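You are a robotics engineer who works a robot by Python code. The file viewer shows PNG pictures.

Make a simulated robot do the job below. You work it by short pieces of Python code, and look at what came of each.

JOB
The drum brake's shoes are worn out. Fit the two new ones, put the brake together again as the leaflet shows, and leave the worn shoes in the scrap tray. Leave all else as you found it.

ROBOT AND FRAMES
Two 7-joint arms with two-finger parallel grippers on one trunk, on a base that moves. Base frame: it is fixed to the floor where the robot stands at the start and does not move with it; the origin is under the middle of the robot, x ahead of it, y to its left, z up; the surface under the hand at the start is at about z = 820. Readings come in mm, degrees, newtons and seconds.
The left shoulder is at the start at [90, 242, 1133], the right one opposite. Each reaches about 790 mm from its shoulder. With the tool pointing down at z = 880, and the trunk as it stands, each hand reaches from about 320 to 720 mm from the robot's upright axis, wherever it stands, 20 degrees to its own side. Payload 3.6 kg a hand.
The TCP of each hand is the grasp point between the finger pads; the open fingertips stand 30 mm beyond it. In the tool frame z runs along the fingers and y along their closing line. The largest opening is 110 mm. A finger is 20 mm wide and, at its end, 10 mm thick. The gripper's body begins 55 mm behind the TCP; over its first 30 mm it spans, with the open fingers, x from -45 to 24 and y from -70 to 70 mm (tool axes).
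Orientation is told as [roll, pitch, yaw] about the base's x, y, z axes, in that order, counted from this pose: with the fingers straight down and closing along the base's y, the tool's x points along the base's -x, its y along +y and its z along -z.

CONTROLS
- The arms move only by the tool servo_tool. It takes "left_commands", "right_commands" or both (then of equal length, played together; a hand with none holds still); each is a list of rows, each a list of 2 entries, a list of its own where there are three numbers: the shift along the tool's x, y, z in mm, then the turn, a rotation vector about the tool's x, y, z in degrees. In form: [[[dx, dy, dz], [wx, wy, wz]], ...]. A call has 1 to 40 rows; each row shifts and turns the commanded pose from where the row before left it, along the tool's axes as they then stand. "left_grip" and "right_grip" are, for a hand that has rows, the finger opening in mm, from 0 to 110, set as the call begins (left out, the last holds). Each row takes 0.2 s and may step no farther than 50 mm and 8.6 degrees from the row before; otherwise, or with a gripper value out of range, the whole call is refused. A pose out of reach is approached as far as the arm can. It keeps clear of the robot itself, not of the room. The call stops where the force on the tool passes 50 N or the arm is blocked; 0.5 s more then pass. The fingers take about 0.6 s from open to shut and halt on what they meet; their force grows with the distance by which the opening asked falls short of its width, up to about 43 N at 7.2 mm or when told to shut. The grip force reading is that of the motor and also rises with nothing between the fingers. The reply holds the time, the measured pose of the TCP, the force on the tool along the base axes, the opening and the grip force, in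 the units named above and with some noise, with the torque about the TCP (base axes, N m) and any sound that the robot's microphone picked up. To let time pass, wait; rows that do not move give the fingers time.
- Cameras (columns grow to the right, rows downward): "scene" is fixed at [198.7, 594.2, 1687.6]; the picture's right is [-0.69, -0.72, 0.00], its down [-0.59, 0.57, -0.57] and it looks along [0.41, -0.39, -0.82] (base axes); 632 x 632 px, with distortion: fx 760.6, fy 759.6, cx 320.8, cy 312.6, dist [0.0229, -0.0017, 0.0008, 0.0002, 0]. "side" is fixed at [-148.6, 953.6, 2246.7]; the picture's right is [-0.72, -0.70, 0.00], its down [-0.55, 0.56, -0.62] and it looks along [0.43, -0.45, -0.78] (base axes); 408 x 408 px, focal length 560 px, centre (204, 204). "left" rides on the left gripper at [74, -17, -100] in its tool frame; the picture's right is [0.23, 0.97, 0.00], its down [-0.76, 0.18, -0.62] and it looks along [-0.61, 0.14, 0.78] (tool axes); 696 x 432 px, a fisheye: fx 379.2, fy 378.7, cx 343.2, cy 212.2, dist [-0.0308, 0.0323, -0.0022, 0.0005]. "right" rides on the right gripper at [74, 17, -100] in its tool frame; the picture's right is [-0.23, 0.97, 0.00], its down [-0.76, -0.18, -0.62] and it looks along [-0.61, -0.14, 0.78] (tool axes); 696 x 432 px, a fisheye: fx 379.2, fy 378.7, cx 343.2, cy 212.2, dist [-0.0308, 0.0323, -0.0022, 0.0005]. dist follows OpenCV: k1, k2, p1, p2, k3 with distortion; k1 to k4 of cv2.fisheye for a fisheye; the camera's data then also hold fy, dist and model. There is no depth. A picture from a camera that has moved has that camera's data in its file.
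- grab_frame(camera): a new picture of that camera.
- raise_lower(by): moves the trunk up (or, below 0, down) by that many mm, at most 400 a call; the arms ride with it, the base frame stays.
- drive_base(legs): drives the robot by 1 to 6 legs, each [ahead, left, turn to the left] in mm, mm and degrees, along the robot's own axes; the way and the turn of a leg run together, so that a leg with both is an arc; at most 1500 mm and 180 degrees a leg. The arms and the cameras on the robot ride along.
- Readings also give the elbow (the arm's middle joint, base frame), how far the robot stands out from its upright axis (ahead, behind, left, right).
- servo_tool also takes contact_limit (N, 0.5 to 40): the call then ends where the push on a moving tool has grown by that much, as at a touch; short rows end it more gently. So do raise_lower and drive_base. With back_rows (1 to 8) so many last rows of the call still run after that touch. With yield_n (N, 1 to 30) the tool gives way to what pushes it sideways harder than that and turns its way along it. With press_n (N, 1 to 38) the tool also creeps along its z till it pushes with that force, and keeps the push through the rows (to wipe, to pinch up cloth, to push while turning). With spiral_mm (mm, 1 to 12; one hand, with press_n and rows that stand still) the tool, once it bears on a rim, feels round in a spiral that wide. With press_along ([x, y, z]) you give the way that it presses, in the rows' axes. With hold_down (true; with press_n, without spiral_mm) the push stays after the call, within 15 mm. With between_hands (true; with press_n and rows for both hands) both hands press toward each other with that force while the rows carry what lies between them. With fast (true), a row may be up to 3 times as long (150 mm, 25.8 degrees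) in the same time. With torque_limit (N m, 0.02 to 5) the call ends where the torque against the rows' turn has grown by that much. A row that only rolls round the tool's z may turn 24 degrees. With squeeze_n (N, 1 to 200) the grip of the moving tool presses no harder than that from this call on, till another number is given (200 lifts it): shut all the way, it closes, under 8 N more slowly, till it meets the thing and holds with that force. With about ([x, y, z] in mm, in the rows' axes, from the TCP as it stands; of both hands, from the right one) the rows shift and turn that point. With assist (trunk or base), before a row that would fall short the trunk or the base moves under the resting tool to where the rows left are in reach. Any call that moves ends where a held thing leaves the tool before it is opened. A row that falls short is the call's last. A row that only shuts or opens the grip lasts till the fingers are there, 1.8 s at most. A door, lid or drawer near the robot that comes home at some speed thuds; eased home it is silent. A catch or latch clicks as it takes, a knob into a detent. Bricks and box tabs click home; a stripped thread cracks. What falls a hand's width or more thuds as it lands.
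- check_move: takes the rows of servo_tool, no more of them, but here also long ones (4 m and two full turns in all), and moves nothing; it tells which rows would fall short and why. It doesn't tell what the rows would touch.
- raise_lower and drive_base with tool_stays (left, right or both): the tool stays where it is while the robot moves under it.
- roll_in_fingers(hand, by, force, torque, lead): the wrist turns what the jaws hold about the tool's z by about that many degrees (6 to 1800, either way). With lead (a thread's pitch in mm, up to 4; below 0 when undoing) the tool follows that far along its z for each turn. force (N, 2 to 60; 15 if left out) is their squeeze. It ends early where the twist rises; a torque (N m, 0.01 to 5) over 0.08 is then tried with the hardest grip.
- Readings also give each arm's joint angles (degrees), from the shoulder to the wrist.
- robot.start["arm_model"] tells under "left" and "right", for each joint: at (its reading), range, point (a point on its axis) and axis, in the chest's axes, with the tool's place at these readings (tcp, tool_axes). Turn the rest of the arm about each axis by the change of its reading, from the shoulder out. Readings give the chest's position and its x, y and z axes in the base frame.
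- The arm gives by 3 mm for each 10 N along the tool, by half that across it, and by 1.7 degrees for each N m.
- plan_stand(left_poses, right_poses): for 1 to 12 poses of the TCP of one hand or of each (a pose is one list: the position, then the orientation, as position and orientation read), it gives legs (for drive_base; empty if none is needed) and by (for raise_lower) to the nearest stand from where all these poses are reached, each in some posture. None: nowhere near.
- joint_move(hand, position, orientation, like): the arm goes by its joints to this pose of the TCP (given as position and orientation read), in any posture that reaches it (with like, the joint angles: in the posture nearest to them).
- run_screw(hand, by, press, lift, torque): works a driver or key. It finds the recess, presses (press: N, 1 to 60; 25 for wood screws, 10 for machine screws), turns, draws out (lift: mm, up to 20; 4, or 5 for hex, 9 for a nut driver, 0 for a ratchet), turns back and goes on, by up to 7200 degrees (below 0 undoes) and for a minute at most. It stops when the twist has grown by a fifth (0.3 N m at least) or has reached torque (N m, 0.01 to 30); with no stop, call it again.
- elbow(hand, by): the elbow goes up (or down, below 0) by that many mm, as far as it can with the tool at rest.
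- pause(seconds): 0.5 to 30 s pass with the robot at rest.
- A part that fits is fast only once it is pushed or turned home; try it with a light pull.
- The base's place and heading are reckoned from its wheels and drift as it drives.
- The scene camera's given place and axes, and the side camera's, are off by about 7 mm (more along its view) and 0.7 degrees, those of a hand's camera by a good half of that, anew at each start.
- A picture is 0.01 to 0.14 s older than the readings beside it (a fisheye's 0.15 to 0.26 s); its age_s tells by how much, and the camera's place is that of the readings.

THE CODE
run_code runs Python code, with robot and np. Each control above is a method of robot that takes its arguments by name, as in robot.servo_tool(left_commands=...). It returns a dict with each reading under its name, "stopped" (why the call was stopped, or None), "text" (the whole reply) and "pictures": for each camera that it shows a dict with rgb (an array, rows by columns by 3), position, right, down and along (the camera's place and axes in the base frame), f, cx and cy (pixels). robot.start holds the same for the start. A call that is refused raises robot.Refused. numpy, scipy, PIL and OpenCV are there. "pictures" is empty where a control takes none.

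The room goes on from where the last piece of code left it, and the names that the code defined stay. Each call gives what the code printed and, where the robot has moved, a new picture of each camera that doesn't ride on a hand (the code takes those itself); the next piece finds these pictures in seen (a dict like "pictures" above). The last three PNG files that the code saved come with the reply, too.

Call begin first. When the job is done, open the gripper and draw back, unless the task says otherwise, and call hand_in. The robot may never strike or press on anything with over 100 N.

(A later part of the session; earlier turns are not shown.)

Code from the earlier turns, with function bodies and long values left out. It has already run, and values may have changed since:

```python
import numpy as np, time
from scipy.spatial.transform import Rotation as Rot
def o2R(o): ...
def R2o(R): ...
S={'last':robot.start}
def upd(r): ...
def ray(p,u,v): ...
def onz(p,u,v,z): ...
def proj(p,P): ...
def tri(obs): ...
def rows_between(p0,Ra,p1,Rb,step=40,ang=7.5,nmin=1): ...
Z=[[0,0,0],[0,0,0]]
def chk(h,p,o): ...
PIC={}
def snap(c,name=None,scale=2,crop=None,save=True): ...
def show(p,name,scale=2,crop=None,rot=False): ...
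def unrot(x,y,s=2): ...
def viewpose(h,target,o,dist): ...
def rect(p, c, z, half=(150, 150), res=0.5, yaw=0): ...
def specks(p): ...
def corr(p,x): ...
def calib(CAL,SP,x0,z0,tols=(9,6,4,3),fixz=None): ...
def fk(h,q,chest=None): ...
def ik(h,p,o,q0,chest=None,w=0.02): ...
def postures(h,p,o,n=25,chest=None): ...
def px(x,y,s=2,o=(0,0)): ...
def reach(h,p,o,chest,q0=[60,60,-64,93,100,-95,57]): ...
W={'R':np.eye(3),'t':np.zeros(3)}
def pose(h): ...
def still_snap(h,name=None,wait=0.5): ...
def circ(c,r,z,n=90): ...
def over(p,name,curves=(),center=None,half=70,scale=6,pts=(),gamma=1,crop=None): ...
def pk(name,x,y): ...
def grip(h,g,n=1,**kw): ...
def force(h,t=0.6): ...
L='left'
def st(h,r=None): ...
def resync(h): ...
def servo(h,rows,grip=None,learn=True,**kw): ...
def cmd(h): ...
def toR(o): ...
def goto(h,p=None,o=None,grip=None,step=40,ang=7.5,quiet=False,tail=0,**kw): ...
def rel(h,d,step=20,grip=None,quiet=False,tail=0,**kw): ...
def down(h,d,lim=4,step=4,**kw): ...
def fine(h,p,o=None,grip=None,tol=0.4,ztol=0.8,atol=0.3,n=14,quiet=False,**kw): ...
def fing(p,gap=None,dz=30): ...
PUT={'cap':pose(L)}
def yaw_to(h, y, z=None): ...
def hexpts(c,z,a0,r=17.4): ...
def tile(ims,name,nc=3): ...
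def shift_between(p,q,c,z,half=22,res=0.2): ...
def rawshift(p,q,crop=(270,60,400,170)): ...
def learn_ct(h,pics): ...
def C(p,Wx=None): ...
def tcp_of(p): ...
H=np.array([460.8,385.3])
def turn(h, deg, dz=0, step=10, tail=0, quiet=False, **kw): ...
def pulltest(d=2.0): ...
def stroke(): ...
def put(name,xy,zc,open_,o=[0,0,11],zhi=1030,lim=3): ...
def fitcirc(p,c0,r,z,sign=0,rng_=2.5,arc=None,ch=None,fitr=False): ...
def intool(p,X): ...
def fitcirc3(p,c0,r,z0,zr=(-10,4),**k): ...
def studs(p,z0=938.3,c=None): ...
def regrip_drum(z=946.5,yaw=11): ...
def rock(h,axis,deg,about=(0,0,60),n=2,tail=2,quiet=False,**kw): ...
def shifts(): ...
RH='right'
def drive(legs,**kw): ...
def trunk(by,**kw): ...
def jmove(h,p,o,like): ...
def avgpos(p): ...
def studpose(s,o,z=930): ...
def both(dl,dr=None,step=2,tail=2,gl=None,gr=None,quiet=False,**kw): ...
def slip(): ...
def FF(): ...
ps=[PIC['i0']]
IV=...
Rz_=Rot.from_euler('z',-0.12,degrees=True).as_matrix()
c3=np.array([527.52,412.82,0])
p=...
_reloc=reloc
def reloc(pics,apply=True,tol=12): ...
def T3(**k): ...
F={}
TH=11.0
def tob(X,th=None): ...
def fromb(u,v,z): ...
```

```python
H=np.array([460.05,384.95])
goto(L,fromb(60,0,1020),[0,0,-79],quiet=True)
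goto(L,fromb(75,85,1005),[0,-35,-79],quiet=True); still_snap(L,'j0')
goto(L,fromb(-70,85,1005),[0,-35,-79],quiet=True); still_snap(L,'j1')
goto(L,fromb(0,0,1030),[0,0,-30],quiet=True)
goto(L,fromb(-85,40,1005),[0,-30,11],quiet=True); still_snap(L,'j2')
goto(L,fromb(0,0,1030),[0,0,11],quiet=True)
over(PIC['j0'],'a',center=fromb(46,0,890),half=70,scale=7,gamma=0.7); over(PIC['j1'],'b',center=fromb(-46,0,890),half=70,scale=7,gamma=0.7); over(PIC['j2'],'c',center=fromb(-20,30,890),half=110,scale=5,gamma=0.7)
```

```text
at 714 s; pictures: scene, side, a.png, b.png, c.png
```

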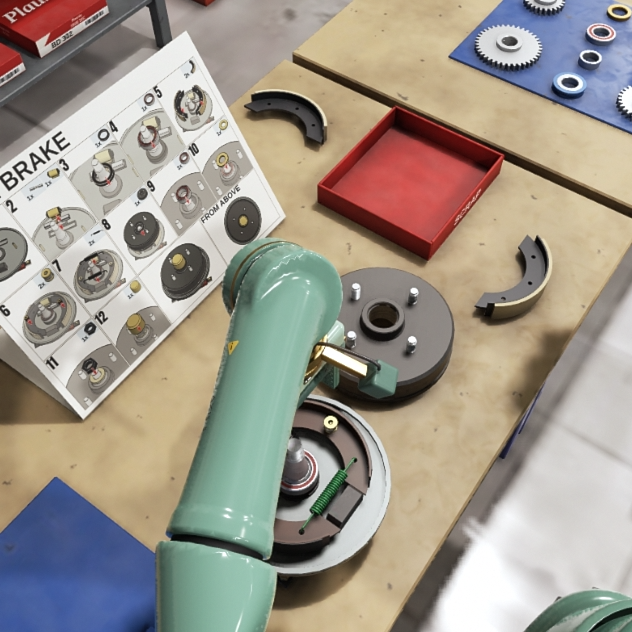

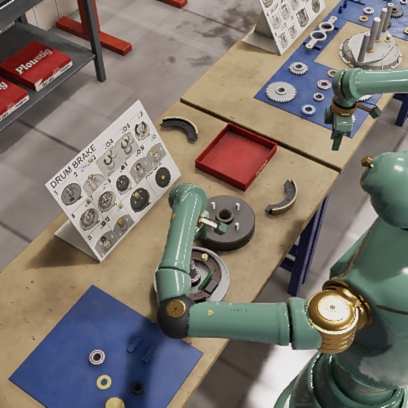

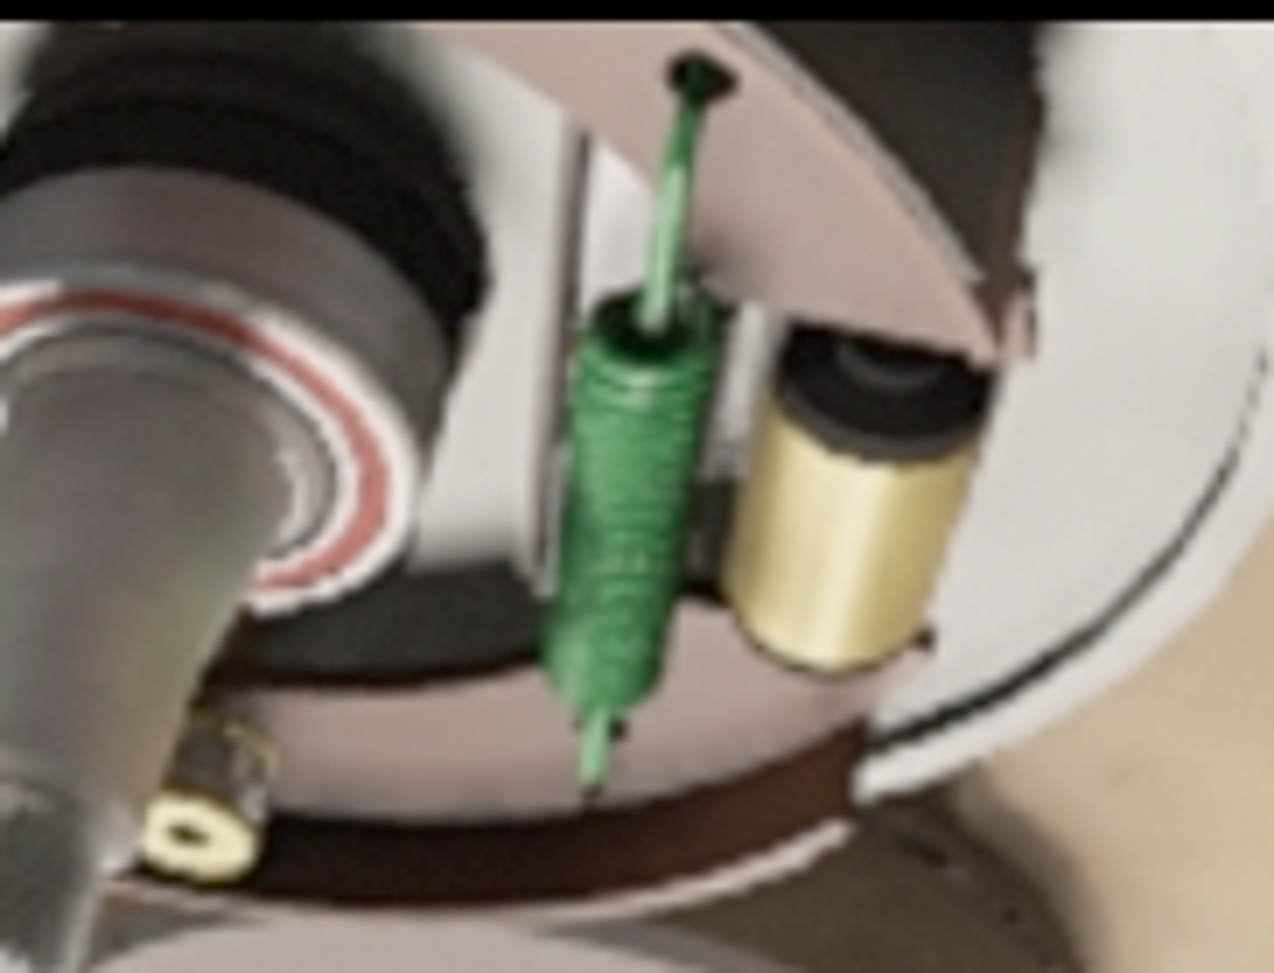

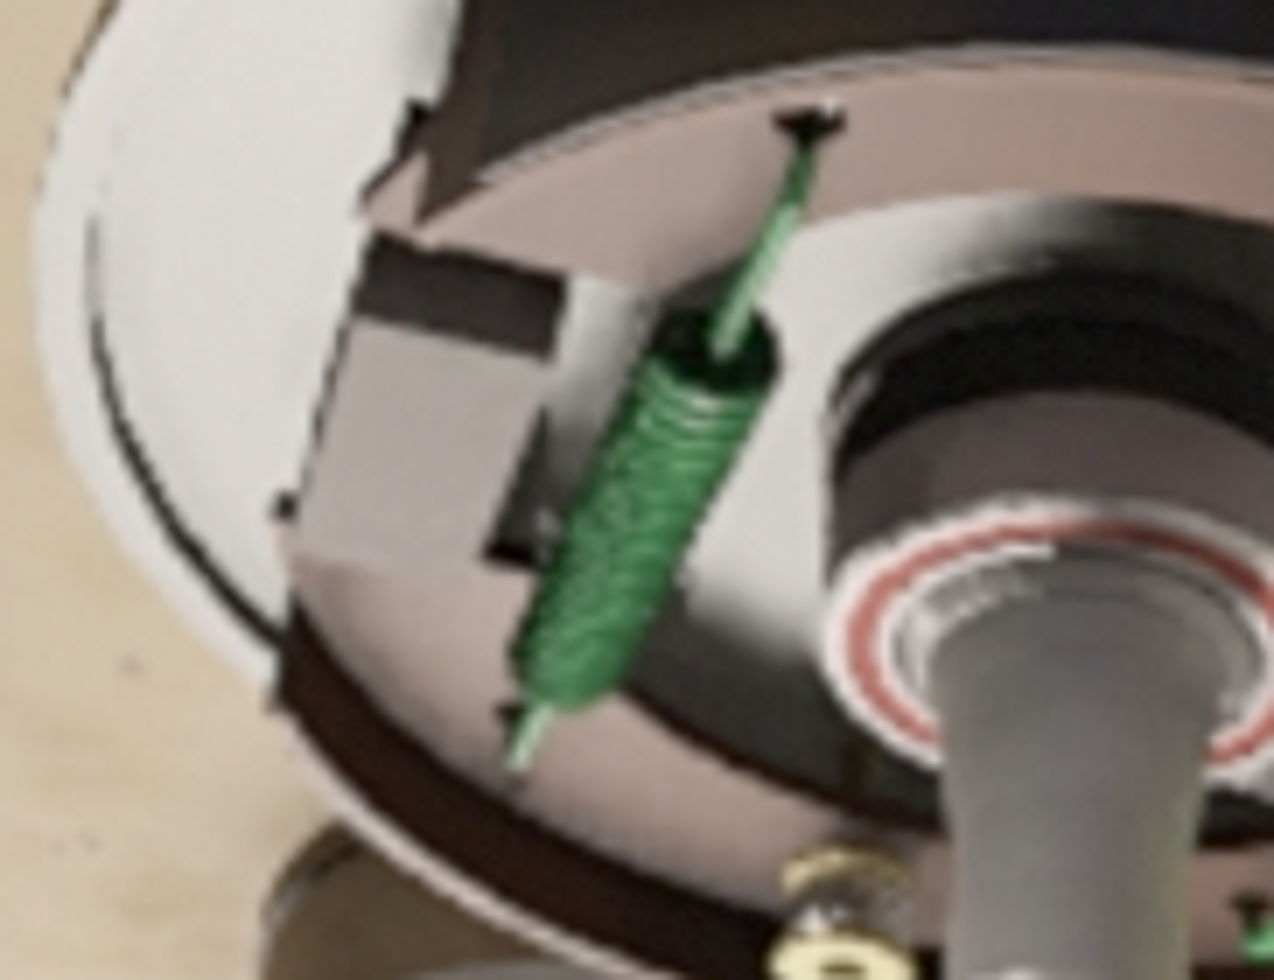

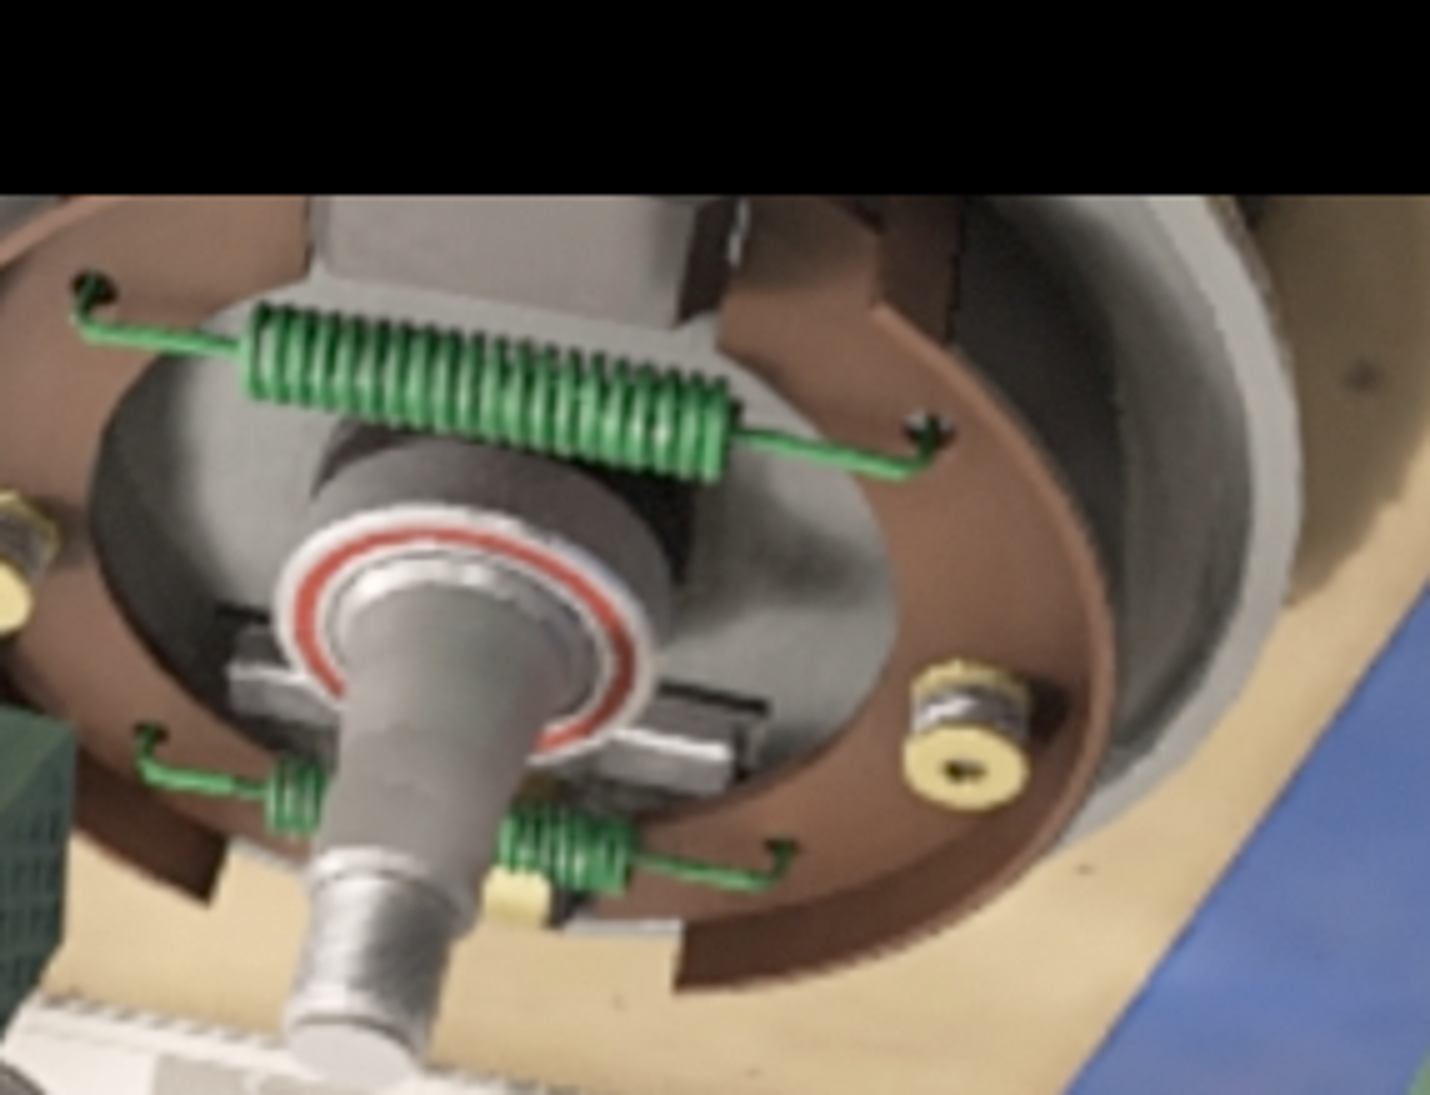

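```python
def I(n,x,y): return (C(PIC[n]),*px(x,y,3,(130,0)))
def tb(name,*obs):
    X,e=tri(list(obs)); print(name,tob(X),e); return X
tb('block NL inner',pk('b',548,360),I('i3',320,203),I('i1',750,128),pk('c',672,329))
tb('block NL outer',pk('b',356,316),I('i3',241,190),I('i1',765,54))
tb('block NR inner',pk('b',482,556),I('i3',293,380),I('i1',573,88))
tb('coil FL ctr',pk('a',654,325),I('i1',682,603),I('i7',792,170))
tb('coil NL ctr',pk('b',716,355),I('i1',780,192),pk('c',733,432))
tb('hole FL',pk('a',700,75),I('i1',768,610),I('i7',884,190),pk('c',778,848))
tb('hole NL',pk('b',810,120),I('i1',865,222),pk('c',930,431))
tb('bend NL',pk('b',797,205),pk('c',915,472),I('i1',870,220))
tb('dL top',pk('c',965,768),I('i1',908,441),I('i5',638,249))
def cyl_v(u,z,r,v,n=30):
    a=np.linspace(0,2*np.pi,n); return np.array([fromb(u+r*np.cos(t),v,z+r*np.sin(t)) for t in a])
cv_=[cyl_v(66.5,881,10.5,16),cyl_v(66.5,881,10.5,-16),cyl_v(46,893,6,28.5),cyl_v(46,893,6,-28.5),circ(H,24,901)]
tile([over(PIC[n],None,cv_,center=fromb(46,0,890),half=60,scale=5,gamma=0.7) for n in ('j0','i7','i3','i2')],'a',2)
```

```text
block NL inner [-58.67  19.57 893.61] [1.4, 0.1, 0.7, 1.0]
block NL outer [-76.31  19.38 892.43] [1.1, 0.4, 0.8]
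block NR inner [-58.66 -19.12 888.94] [0.8, 1.3, 0.7]
coil FL ctr [ 45.7   29.32 894.98] [0.3, 0.9, 0.7]
coil NL ctr [-46.14  28.5  895.46] [1.0, 0.6, 0.5]
hole FL [ 45.61  50.52 886.8 ] [1.2, 0.5, 0.7, 1.4]
hole NL [-45.72  50.73 886.9 ] [0.9, 0.3, 0.7]
bend NL [-45.65  49.33 895.14] [0.9, 0.3, 0.6]
dL top [ -0.57  67.61 901.02] [0.2, 0.5, 0.5]
at 714 s; pictures: a.png
```

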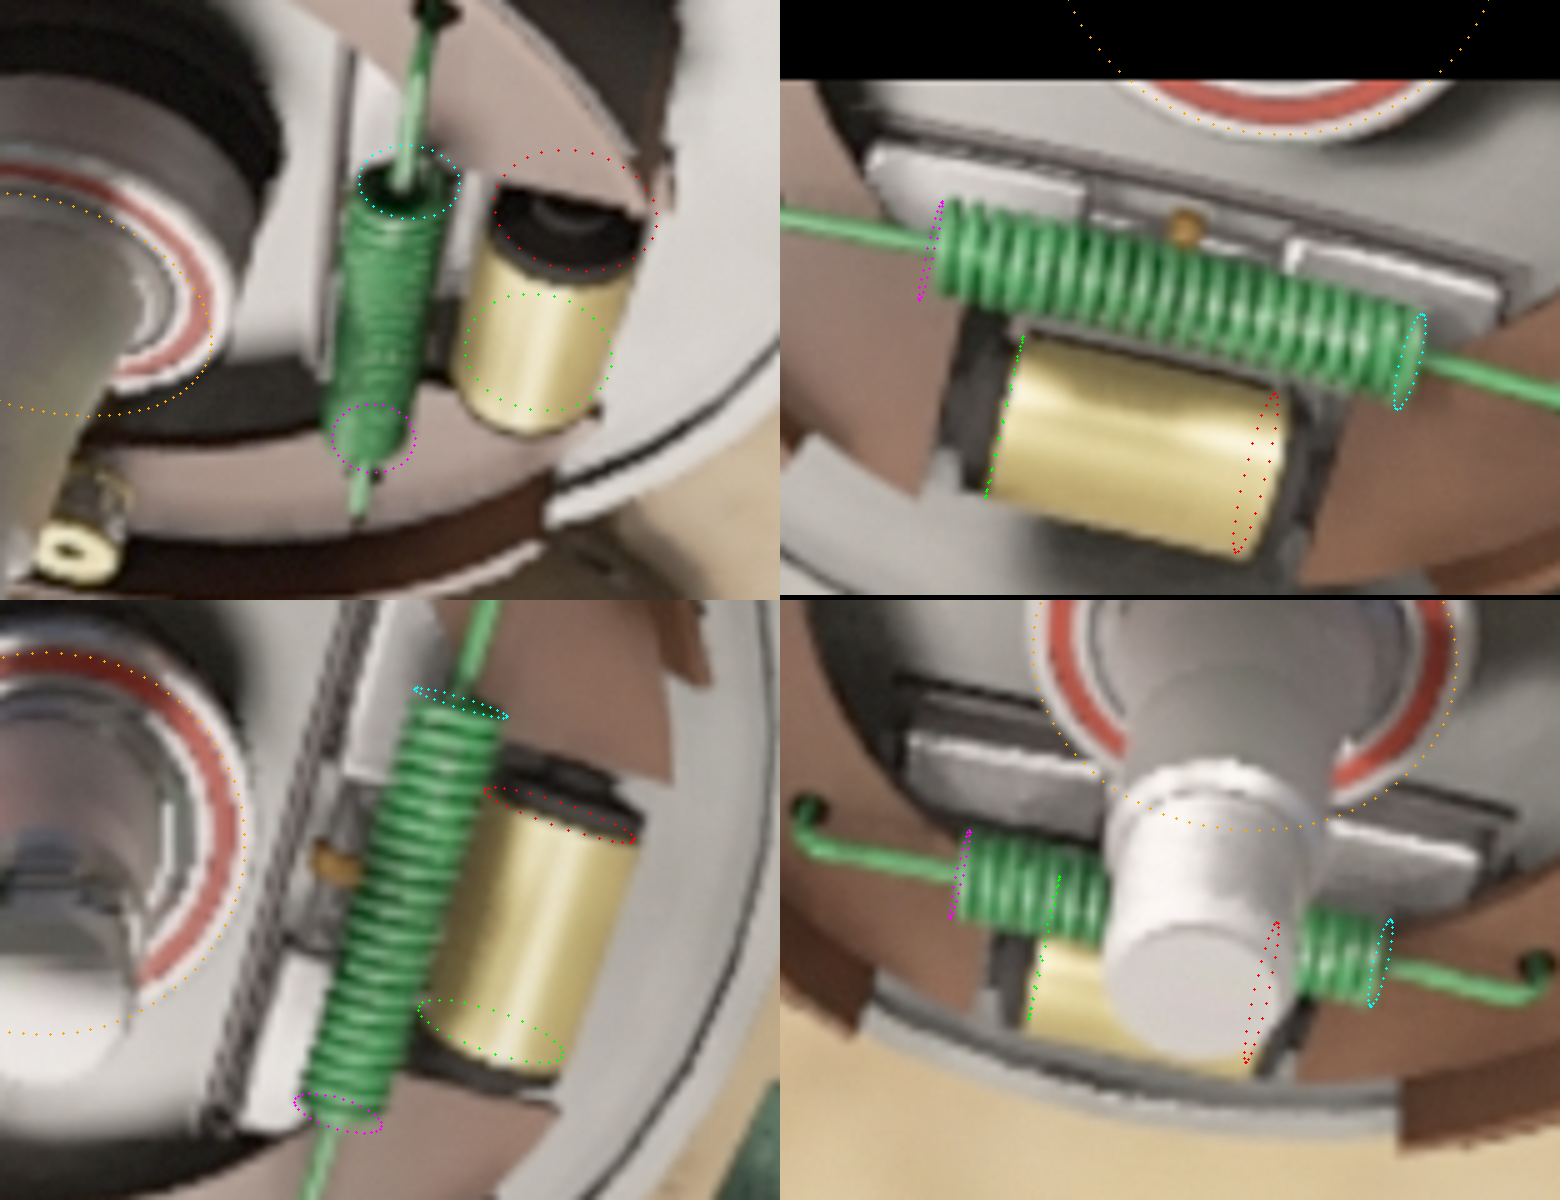

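```python
oS=[0,0,-79]
goto(L,fromb(-46,0,1010),oS,grip=18,quiet=True)
fine(L,fromb(-46,0,945),oS,tol=0.7,n=4,step=10)
p=still_snap(L,'sp0')
def spring_model(u,z=895):
    return [np.array([fromb(u+s*5.75,v,z) for s in(-1,1) for v in np.linspace(-28.5,28.5,15)]),np.array([fromb(u,v,z) for v in np.linspace(28.5,50,8)]+[fromb(u,-v,z) for v in np.linspace(28.5,50,8)])]
over(p,'a',spring_model(-46)+[fing(p)],crop=(230,0,450,220),scale=5,gamma=0.7)
```

```text
tries 3 l t725 pos [415.5 375.3 943.7] ori [ -0.1   0.1 -78.9] F [-1.1 -0.1  0.4] T [-0.02, -0.01, -0.02] gap 17.6 gf 0.2
at 726 s; pictures: scene, side, a.png
```

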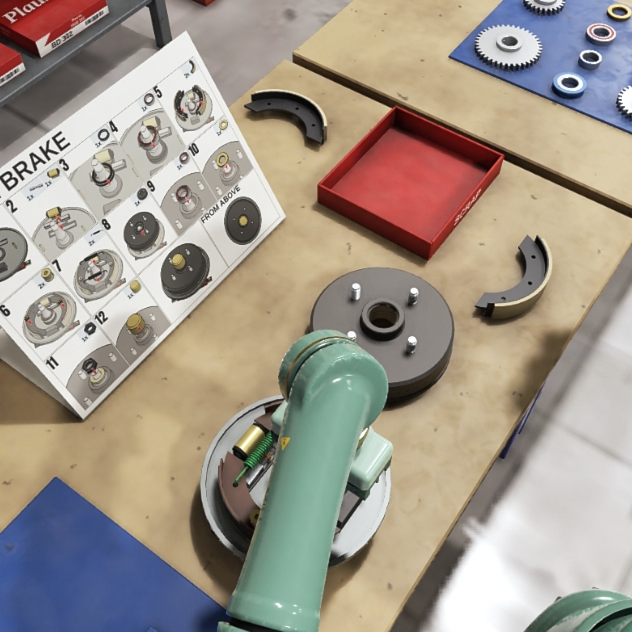

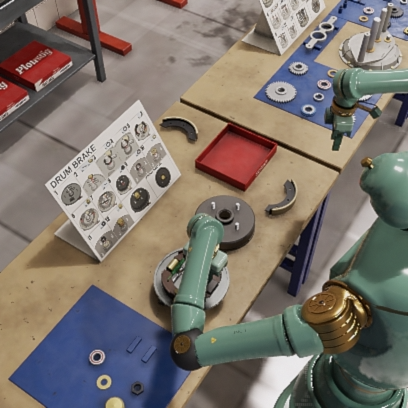

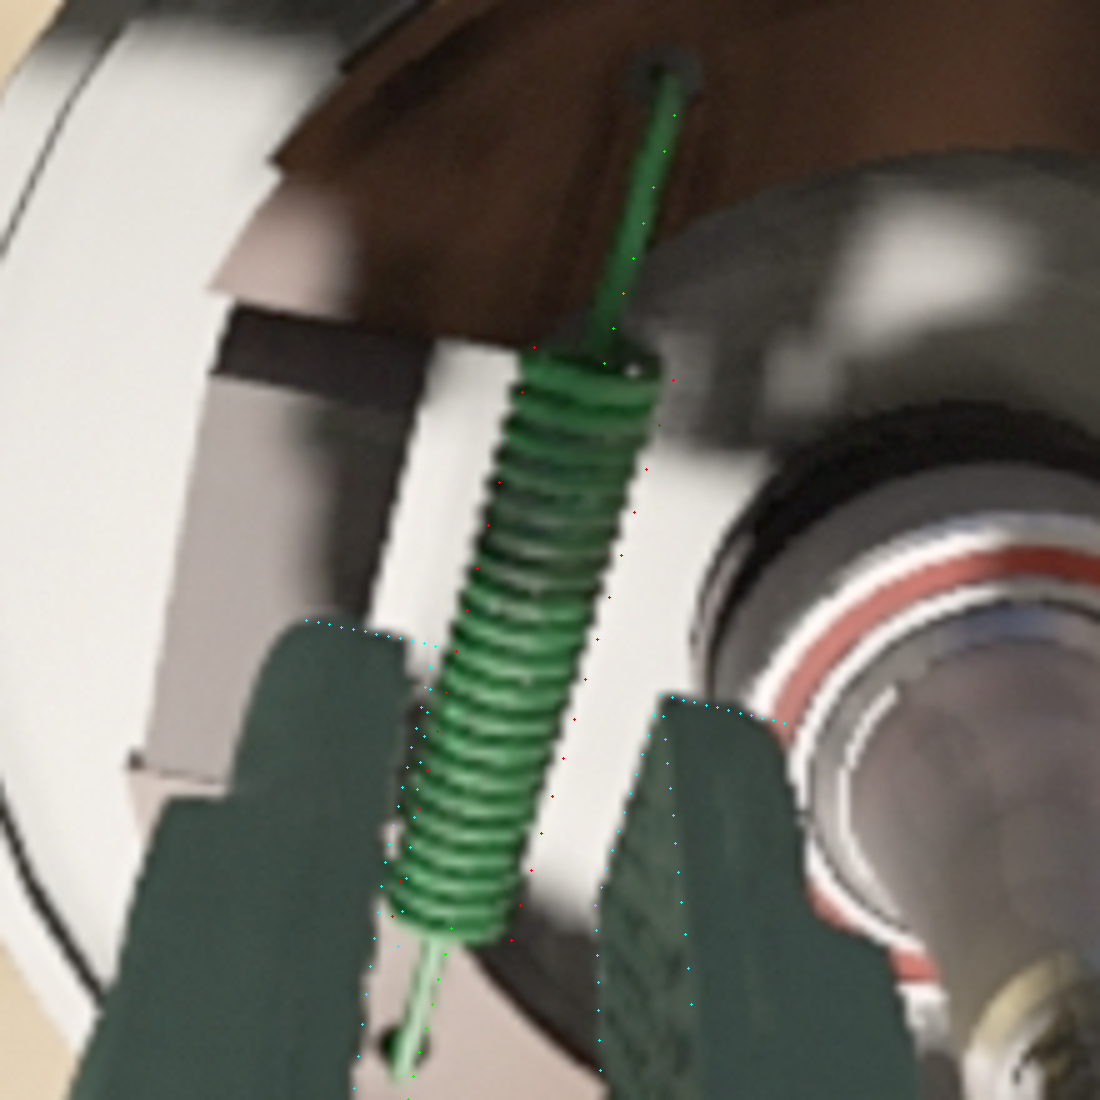

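```python
r=goto(L,fromb(-46.3,0,919),step=2,contact_limit=3); force(L)
p=still_snap(L,'sp1'); print(tob(tcp_of(p)))
over(p,'a',spring_model(-46)+[fing(p)],crop=(230,0,450,220),scale=5,gamma=0.7)
```

```text
l t729 pos [416.6 376.7 926.2] ori [ -0.1   0.1 -78.9] F [-0.8 -0.6  1.3] T [0.04, 0.04, -0.01] gap 17.3 gf 0.0 STOP: stopped in row 12 (left hand): the force on the tool changed by as much as was asked; the  
l t730 pos [416.6 376.7 926.2] ori [ -0.1   0.2 -78.9] Fm [-0.9  0.6  1.6] T [0.02, 0.03, -0.02] gap 17.3 gf 0.0  
[-44.43   0.34 926.37]
at 730 s; pictures: scene, side, a.png
```

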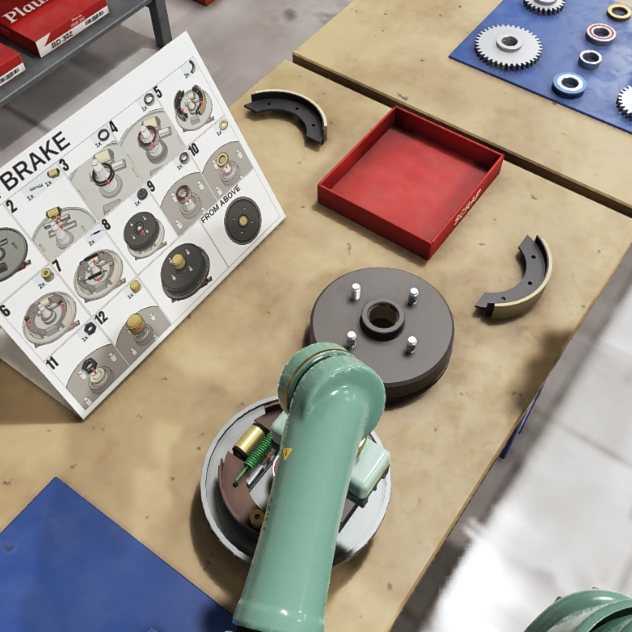

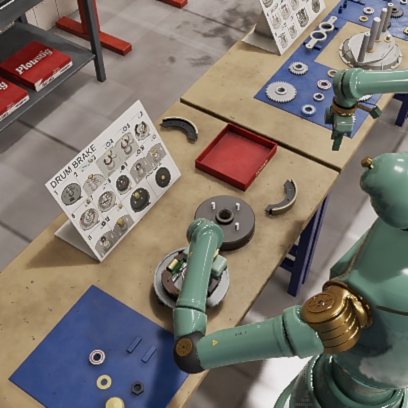

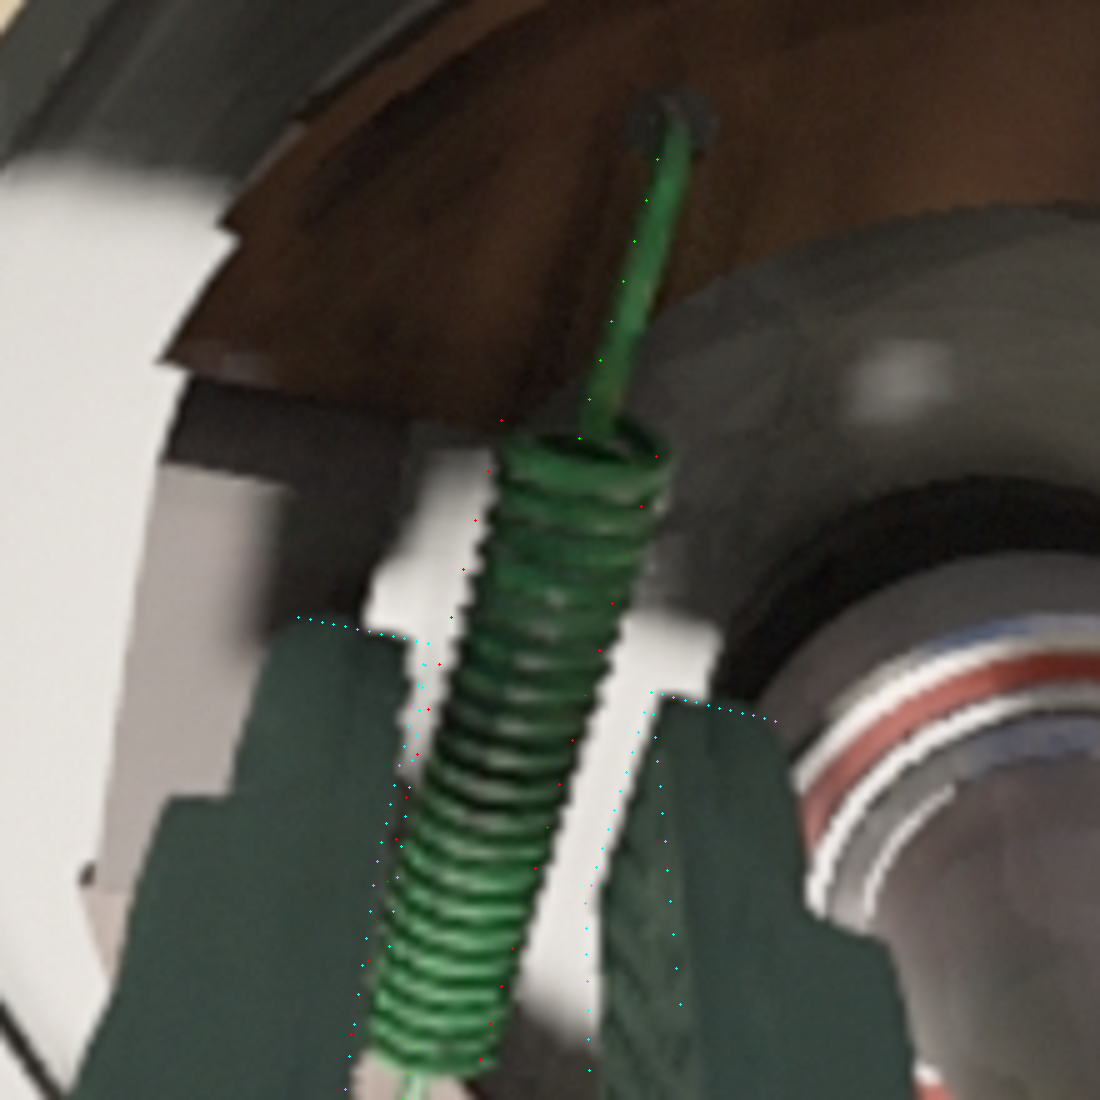

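```python
def ft(h,n=6):
    Fs=[];Ts=[]
    for i in range(n):
        r=servo(h,[Z],learn=False); Fs.append(r.get(h+'_mean force',r[h+'_ft_force'])); Ts.append(r[h+'_torque'])
    Fm=W['R']@np.mean(Fs,0); Tm=W['R']@np.mean(Ts,0)
    a=np.radians(TH); Rb=np.array([[np.cos(a),np.sin(a),0],[-np.sin(a),np.cos(a),0],[0,0,1]])
    print('F(b)',Rb@Fm,'T(b)',(Rb@Tm).round(3).tolist()); return Rb@Fm,Rb@Tm
rel(L,[0,0,-2.5],step=1,tail=1,learn=False); F_,T_=ft(L,8)
print('contact u offset',(-T_[1]-0.03*F_[0])/F_[2]*1000)
rel(L,[0,0,3],step=1,tail=1,learn=False)
```

```text
l t731 pos [416.4 376.7 926.2] ori [  0.    0.1 -78.9] F [2.3 0.8 5.5] T [-0.04, 0.06, 0.01] gap 17.3 gf 0.1  
F(b) [ 2.11 -0.25  6.08] T(b) [-0.015, 0.05, -0.011]
contact u offset -18.68082499670306
l t734 pos [415.7 375.6 926.3] ori [ -0.1   0.1 -78.9] F [0.2 0.5 0.2] T [0.0, -0.02, 0.0] gap 18.1 gf 0.0
at 734 s; pictures: scene, side
```

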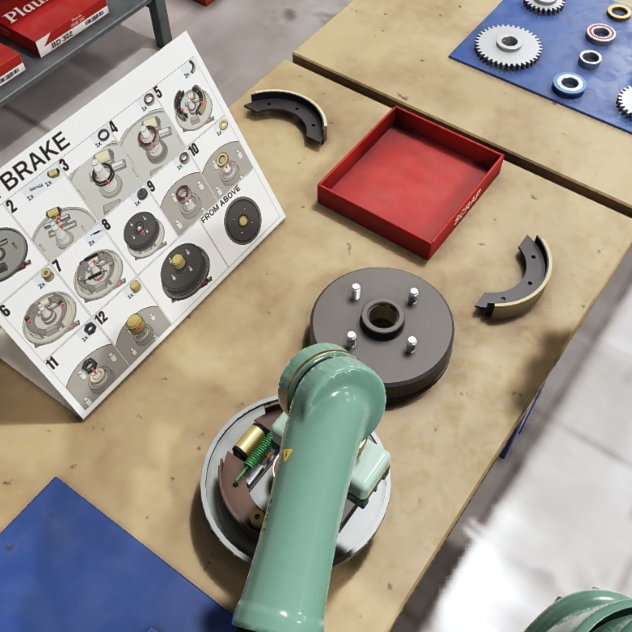

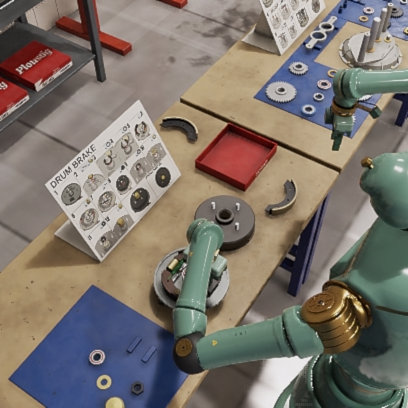

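```python
def touch(h,d=14,lim=3):
    r=rel(h,[0,0,-d],step=1.5,contact_limit=lim,quiet=True); p=still_snap(h); z=tcp_of(p)
    print('touch at b',tob(z),'tip z',round(z[2]-30.3,1),'F',S['last'][h+'_mean force'],'stopped',bool(r['stopped'])); return z[2]-30.3
rel(L,[0,0,14],step=5,quiet=True); grip(L,0,n=3)
for k in range(2):
    goto(L,fromb(-46,0,939),quiet=True,step=5); touch(L)
goto(L,fromb(-46,0,945),quiet=True,step=5)
goto(L,fromb(46,0,1010)*[0,0,1]+fromb(-46,0,0),quiet=True); goto(L,fromb(46,0,1010),quiet=True)
for k in range(2):
    goto(L,fromb(46,0,939),quiet=True,step=8); touch(L)
goto(L,fromb(46,0,940),quiet=True,step=8); goto(L,fromb(67,0,938),quiet=True,step=8); touch(L,20)
goto(L,fromb(67,0,945),quiet=True,step=8)
```

```text
l t736 pos [416.2 374.7 939.4] ori [ -0.1   0.2 -78.9] Fm [ 0.1  0.  -0.1] T [0.01, 0.0, 0.03] gap 0.2 gf 33.0  
l t738 pos [415.7 375.3 931.9] ori [ -0.1   0.2 -78.9] F [-0.7  0.8  2.3] T [-0.04, 0.03, -0.02] gap 0.2 gf 33.6 STOP: stopped in row 6 (left hand): the force on the tool changed by as much as was asked; the c 
touch at b [-45.44  -0.82 932.31] tip z 902.0 F [-0.44, 0.62, 1.57] stopped True
l t742 pos [415.3 377.  932.3] ori [ -0.1   0.2 -78.9] F [-1.2  0.4  0.9] T [-0.05, 0.01, -0.03] gap 0.2 gf 33.4 STOP: stopped in row 8 (left hand): the force on the tool changed by as much as was asked; the c 
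touch at b [-45.32   0.3  932.51] tip z 902.2 F [0.0, -0.41, 1.47] stopped True
l t749 pos [505.3 391.5 932.4] ori [  0.1   0.3 -78.8] F [-0.8 -0.2  1.9] T [-0.04, 0.0, -0.01] gap 0.2 gf 33.2 STOP: stopped in row 8 (left hand): the force on the tool changed by as much as was asked; the c 
touch at b [ 45.56  -1.03 932.27] tip z 902.0 F [-0.45, 0.25, 1.8] stopped True
l t752 pos [505.  392.9 931. ] ori [  0.1   0.3 -78.8] F [0.4 1.1 1.2] T [0.04, -0.01, 0.0] gap 0.2 gf 33.2 STOP: stopped in row 7 (left hand): the force on the tool changed by as much as was asked; the c 
touch at b [ 44.99  -0.65 930.84] tip z 900.5 F [0.48, -0.26, 1.6] stopped True
l t757 pos [527.5 398.7 926.7] ori [  0.1   0.3 -78.8] F [-0.3  1.1  3.7] T [-0.01, 0.01, 0.03] gap 0.2 gf 33.3 STOP: stopped in row 11 (left hand): the force on the tool changed by as much as was asked; the  
touch at b [ 68.32   0.31 927.42] tip z 897.1 F [-0.26, 0.84, 1.12] stopped True
at 759 s; pictures: scene, side
```

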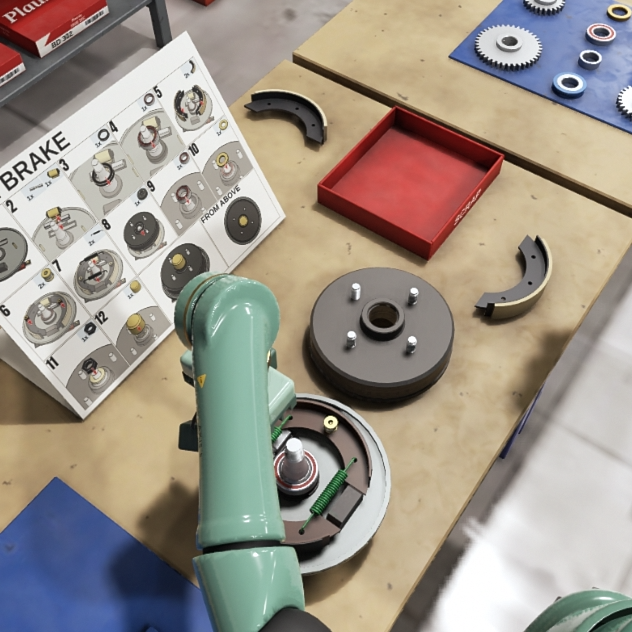

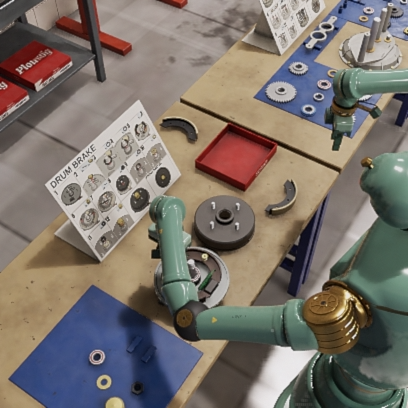

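```python
def Rb_(yaw,tilt_v=0,tilt_u=0):
    a=np.radians(TH); u=np.array([np.cos(a),np.sin(a),0]); v=np.array([-np.sin(a),np.cos(a),0])
    return Rot.from_rotvec(v*np.radians(tilt_v)).as_matrix()@Rot.from_rotvec(u*np.radians(tilt_u)).as_matrix()@o2R([0,0,yaw])
def tip(P,R,d=30.3): return np.array(P)-d*R[:,2]
Rf=Rb_(-79,-6); print(Rf[:,2])
goto(L,tip(fromb(46,0,912),Rf),Rf,grip=15,step=5); p=still_snap(L,'sp2')
over(p,'a',spring_model(46,895.8)+[fing(p)],crop=(230,0,450,220),scale=5,gamma=0.7)
```

```text
[ 0.1   0.02 -0.99]
l t760 pos [501.5 393.2 942.3] ori [  5.9   0.2 -79. ] F [-0.9 -0.6 -0.4] T [0.01, -0.01, 0.01] gap 15.3 gf 0.1
at 761 s; pictures: scene, side, a.png
```

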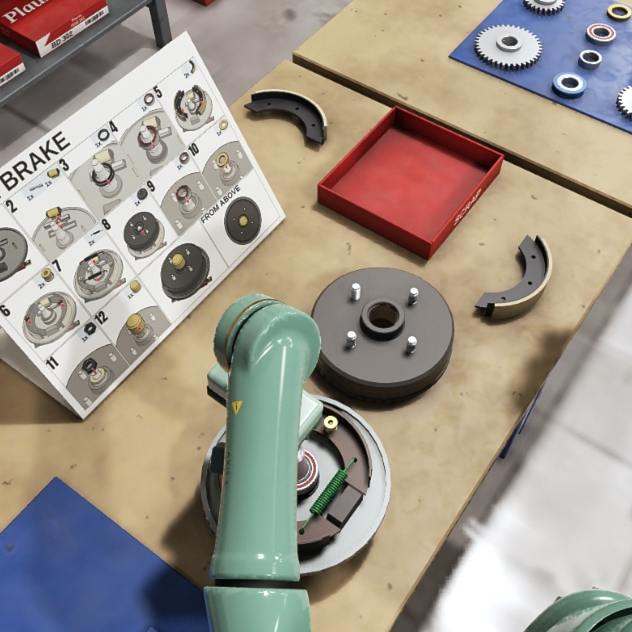

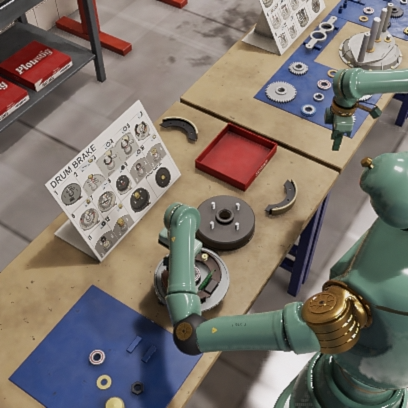

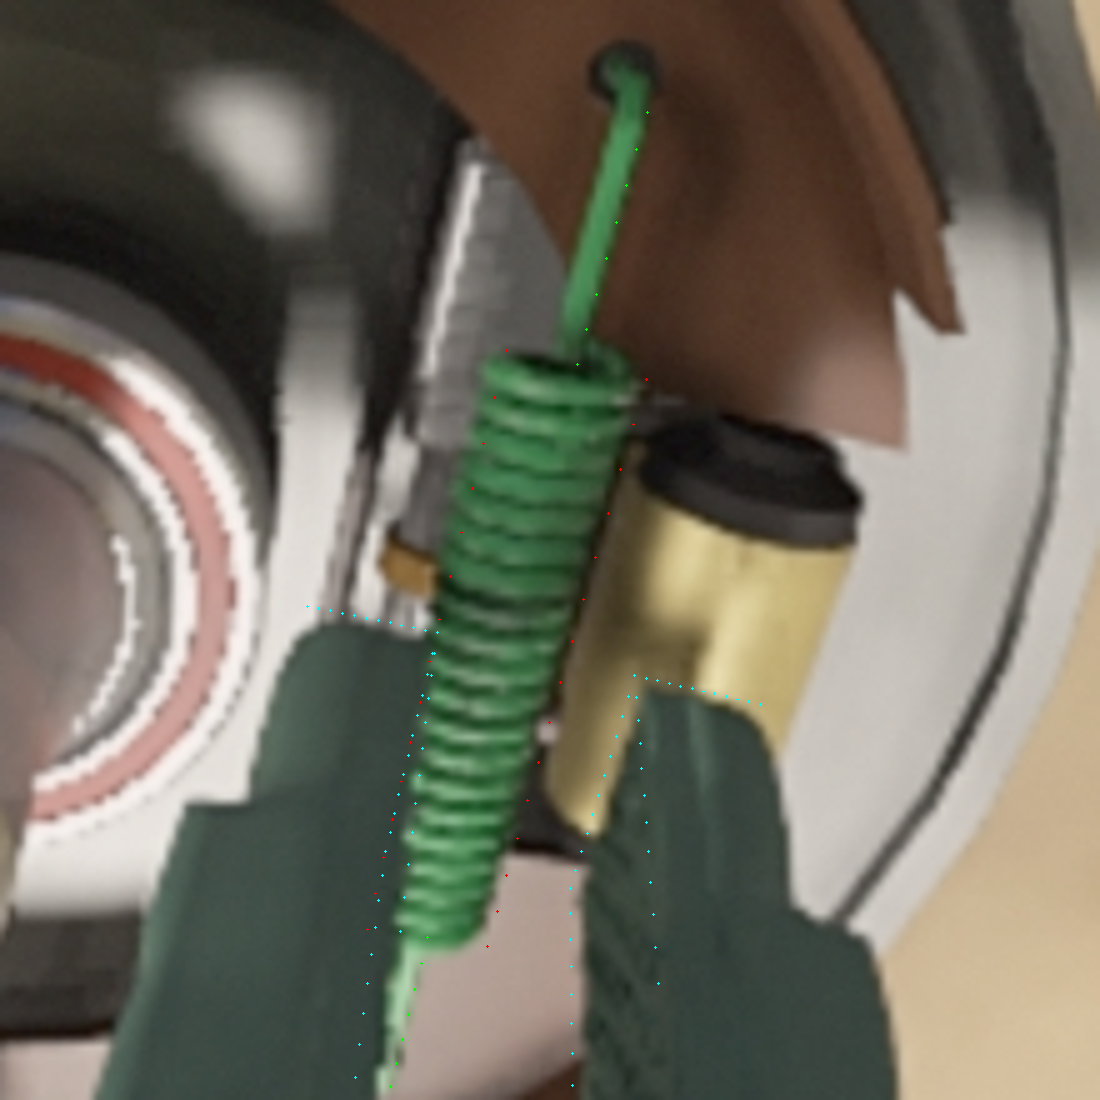

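```python
def fing(p,gap=None,dz=30):
    g=(p['gap'] if gap is None else gap)/2+0.6; out=[]
    for s in (-1,1):
        for a,b in [((-10,g,dz),(10,g,dz)),((10,g,dz),(10,g,-10)),((-10,g,dz),(-10,g,-10)),((10,g,dz),(10,g+10,dz))]:
            out+=list(np.linspace(a,b,12)*[1,s,1])
    return tcp_of(p)+np.array(out)@p['R'].T
def greenmask(rgb):
    im=rgb.astype(float); return (im[...,1]>1.35*im[...,0])&(im[...,1]>1.25*im[...,2])&(im[...,1]>28)
def spring_u(p,u0,z=895.8,vr=(12,27)):
    q=C(p); res=0.2; a=rect(q,fromb(u0,0,0),z,(12,60),res,yaw=TH); m=greenmask(a)
    uu=12-(np.arange(a.shape[0])+.5)*res; vv=60-(np.arange(a.shape[1])+.5)*res
    out=[]
    for lo,hi in (vr,(32,46)):
        mm=m[:,(vv>lo)&(vv<hi)].mean(1); i=np.nonzero(mm>0.4)[0]
        out.append((u0+(uu[i[0]]+uu[i[-1]])/2,uu[i[0]]-uu[i[-1]]) if len(i) else (np.nan,0))
    return np.array(out),a
def tipb(p): return tob(tcp_of(p)+30.3*p['R'][:,2])
def dB(du,dv,dz): return fromb(du,dv,dz)-np.r_[H,0]
su,a=spring_u(p,46); print(su,tipb(p))
rel(L,dB(su[1,0]-tipb(p)[0]-0.3,-tipb(p)[1],-7),step=2,learn=False); p=still_snap(L); su,a=spring_u(p,46); print(su,tipb(p))
r=rel(L,dB(su[1,0]-tipb(p)[0]-0.3,0,-14),step=1.5,contact_limit=3); p=still_snap(L,'sp3'); su,a=spring_u(p,46); print(su,tipb(p))
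over(p,'a',spring_model(46,895.8)+[fing(p)],crop=(230,0,450,220),scale=5,gamma=0.7)
```

```text
[[44.8 11.8]
 [44.8  2.6]] [ 45.98  -0.39 912.72]
l t762 pos [500.3 393.2 935.1] ori [  5.9   0.2 -79. ] F [-0.1 -0.1  1. ] T [-0.01, 0.04, 0.01] gap 15.3 gf 0.0  
[[44.4 11.4]
 [44.4  2.6]] [ 43.96   0.43 904.77]
l t764 pos [499.2 394.1 929.5] ori [  5.8   0.3 -79.2] F [-1.   0.9  1.1] T [0.0, 0.06, -0.02] gap 15.4 gf 0.3 STOP: stopped in row 7 (left hand): the force on the tool changed by as much as was asked; the c 
[[44.5 11.6]
 [44.7  2.4]] [ 42.96   1.21 899.98]
at 765 s; pictures: scene, side, a.png
```

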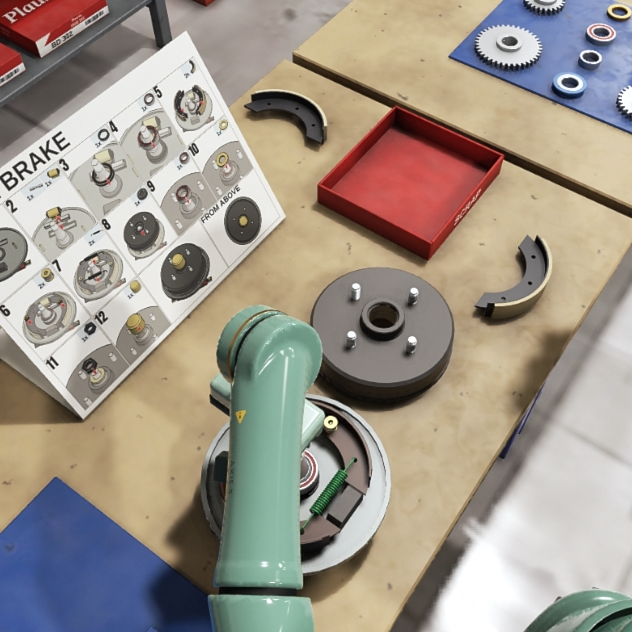

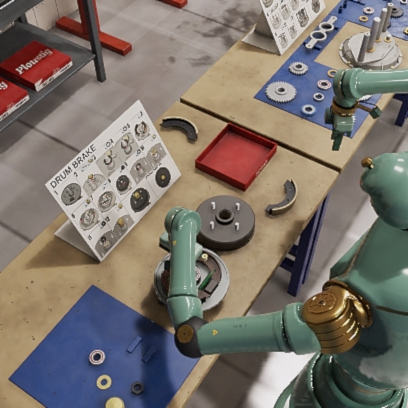

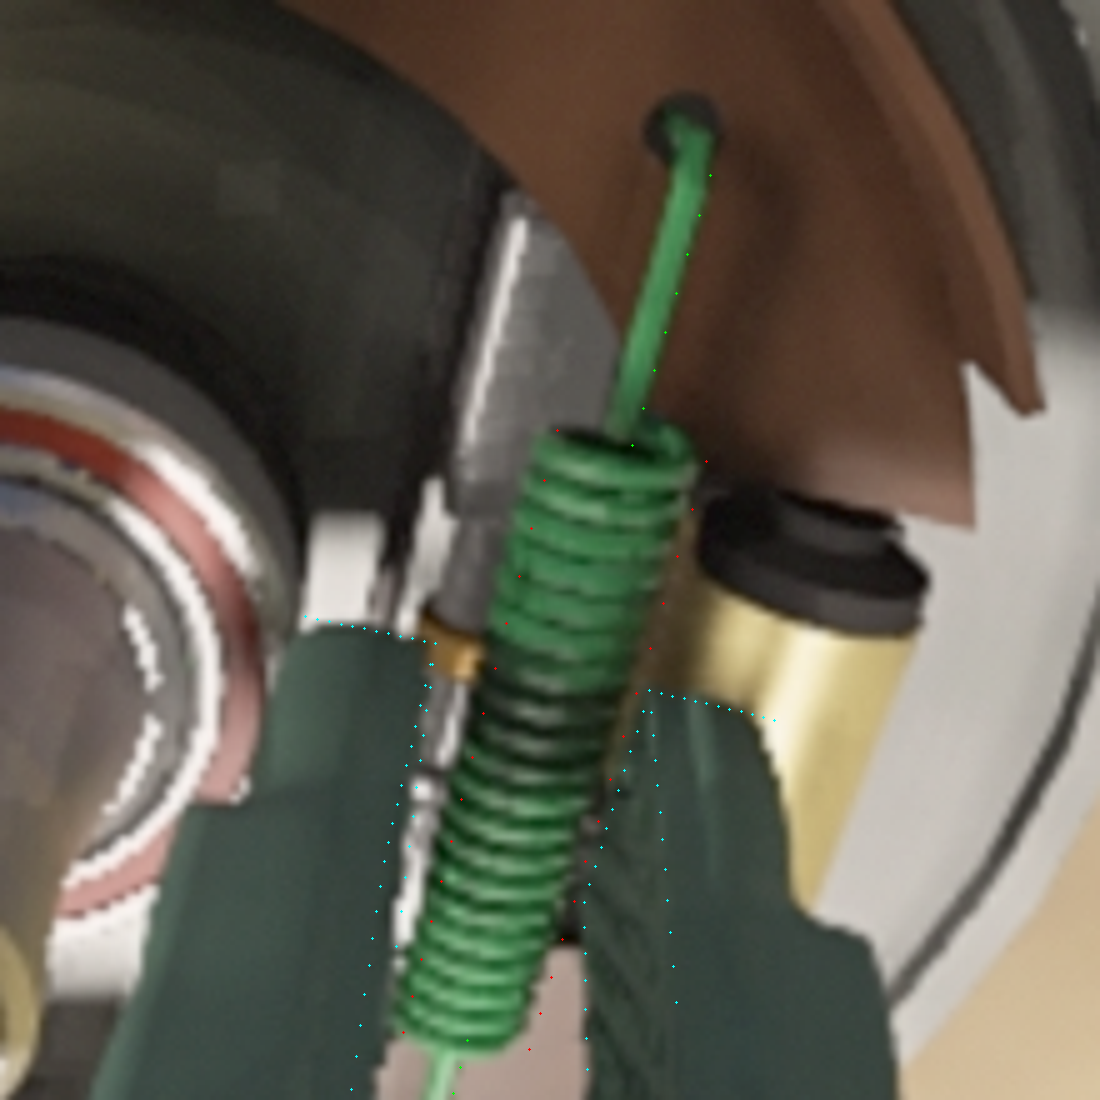

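```python
rel(L,dB(1.8,-1,1.5),step=2,learn=False,tail=1); p=still_snap(L); su,a=spring_u(p,46); print(su,tipb(p))
r=rel(L,dB(0,0,-12),step=1.5,contact_limit=3); p=still_snap(L,'sp3'); su,a=spring_u(p,46); print(su,tipb(p))
over(p,'a',spring_model(46,895.8)+[fing(p)],crop=(230,0,450,220),scale=5,gamma=0.7)
```

```text
l t765 pos [501.  393.  931.5] ori [  5.8   0.2 -79.2] F [-0.8 -0.9  0. ] T [-0.03, 0.03, 0.02] gap 15.3 gf 0.1  
[[44.9 11.6]
 [45.   2.6]] [ 45.35  -0.06 901.46]
l t768 pos [502.2 392.  925. ] ori [  5.9   0.3 -79.1] F [-0.  -0.5  1.1] T [0.01, -0.07, -0.02] gap 15.3 gf 0.4 STOP: stopped in row 7 (left hand): the force on the tool changed by as much as was asked; the c 
[[44.8 11.8]
 [45.   2.6]] [ 45.95  -0.64 895.01]
at 768 s; pictures: scene, side, a.png
```

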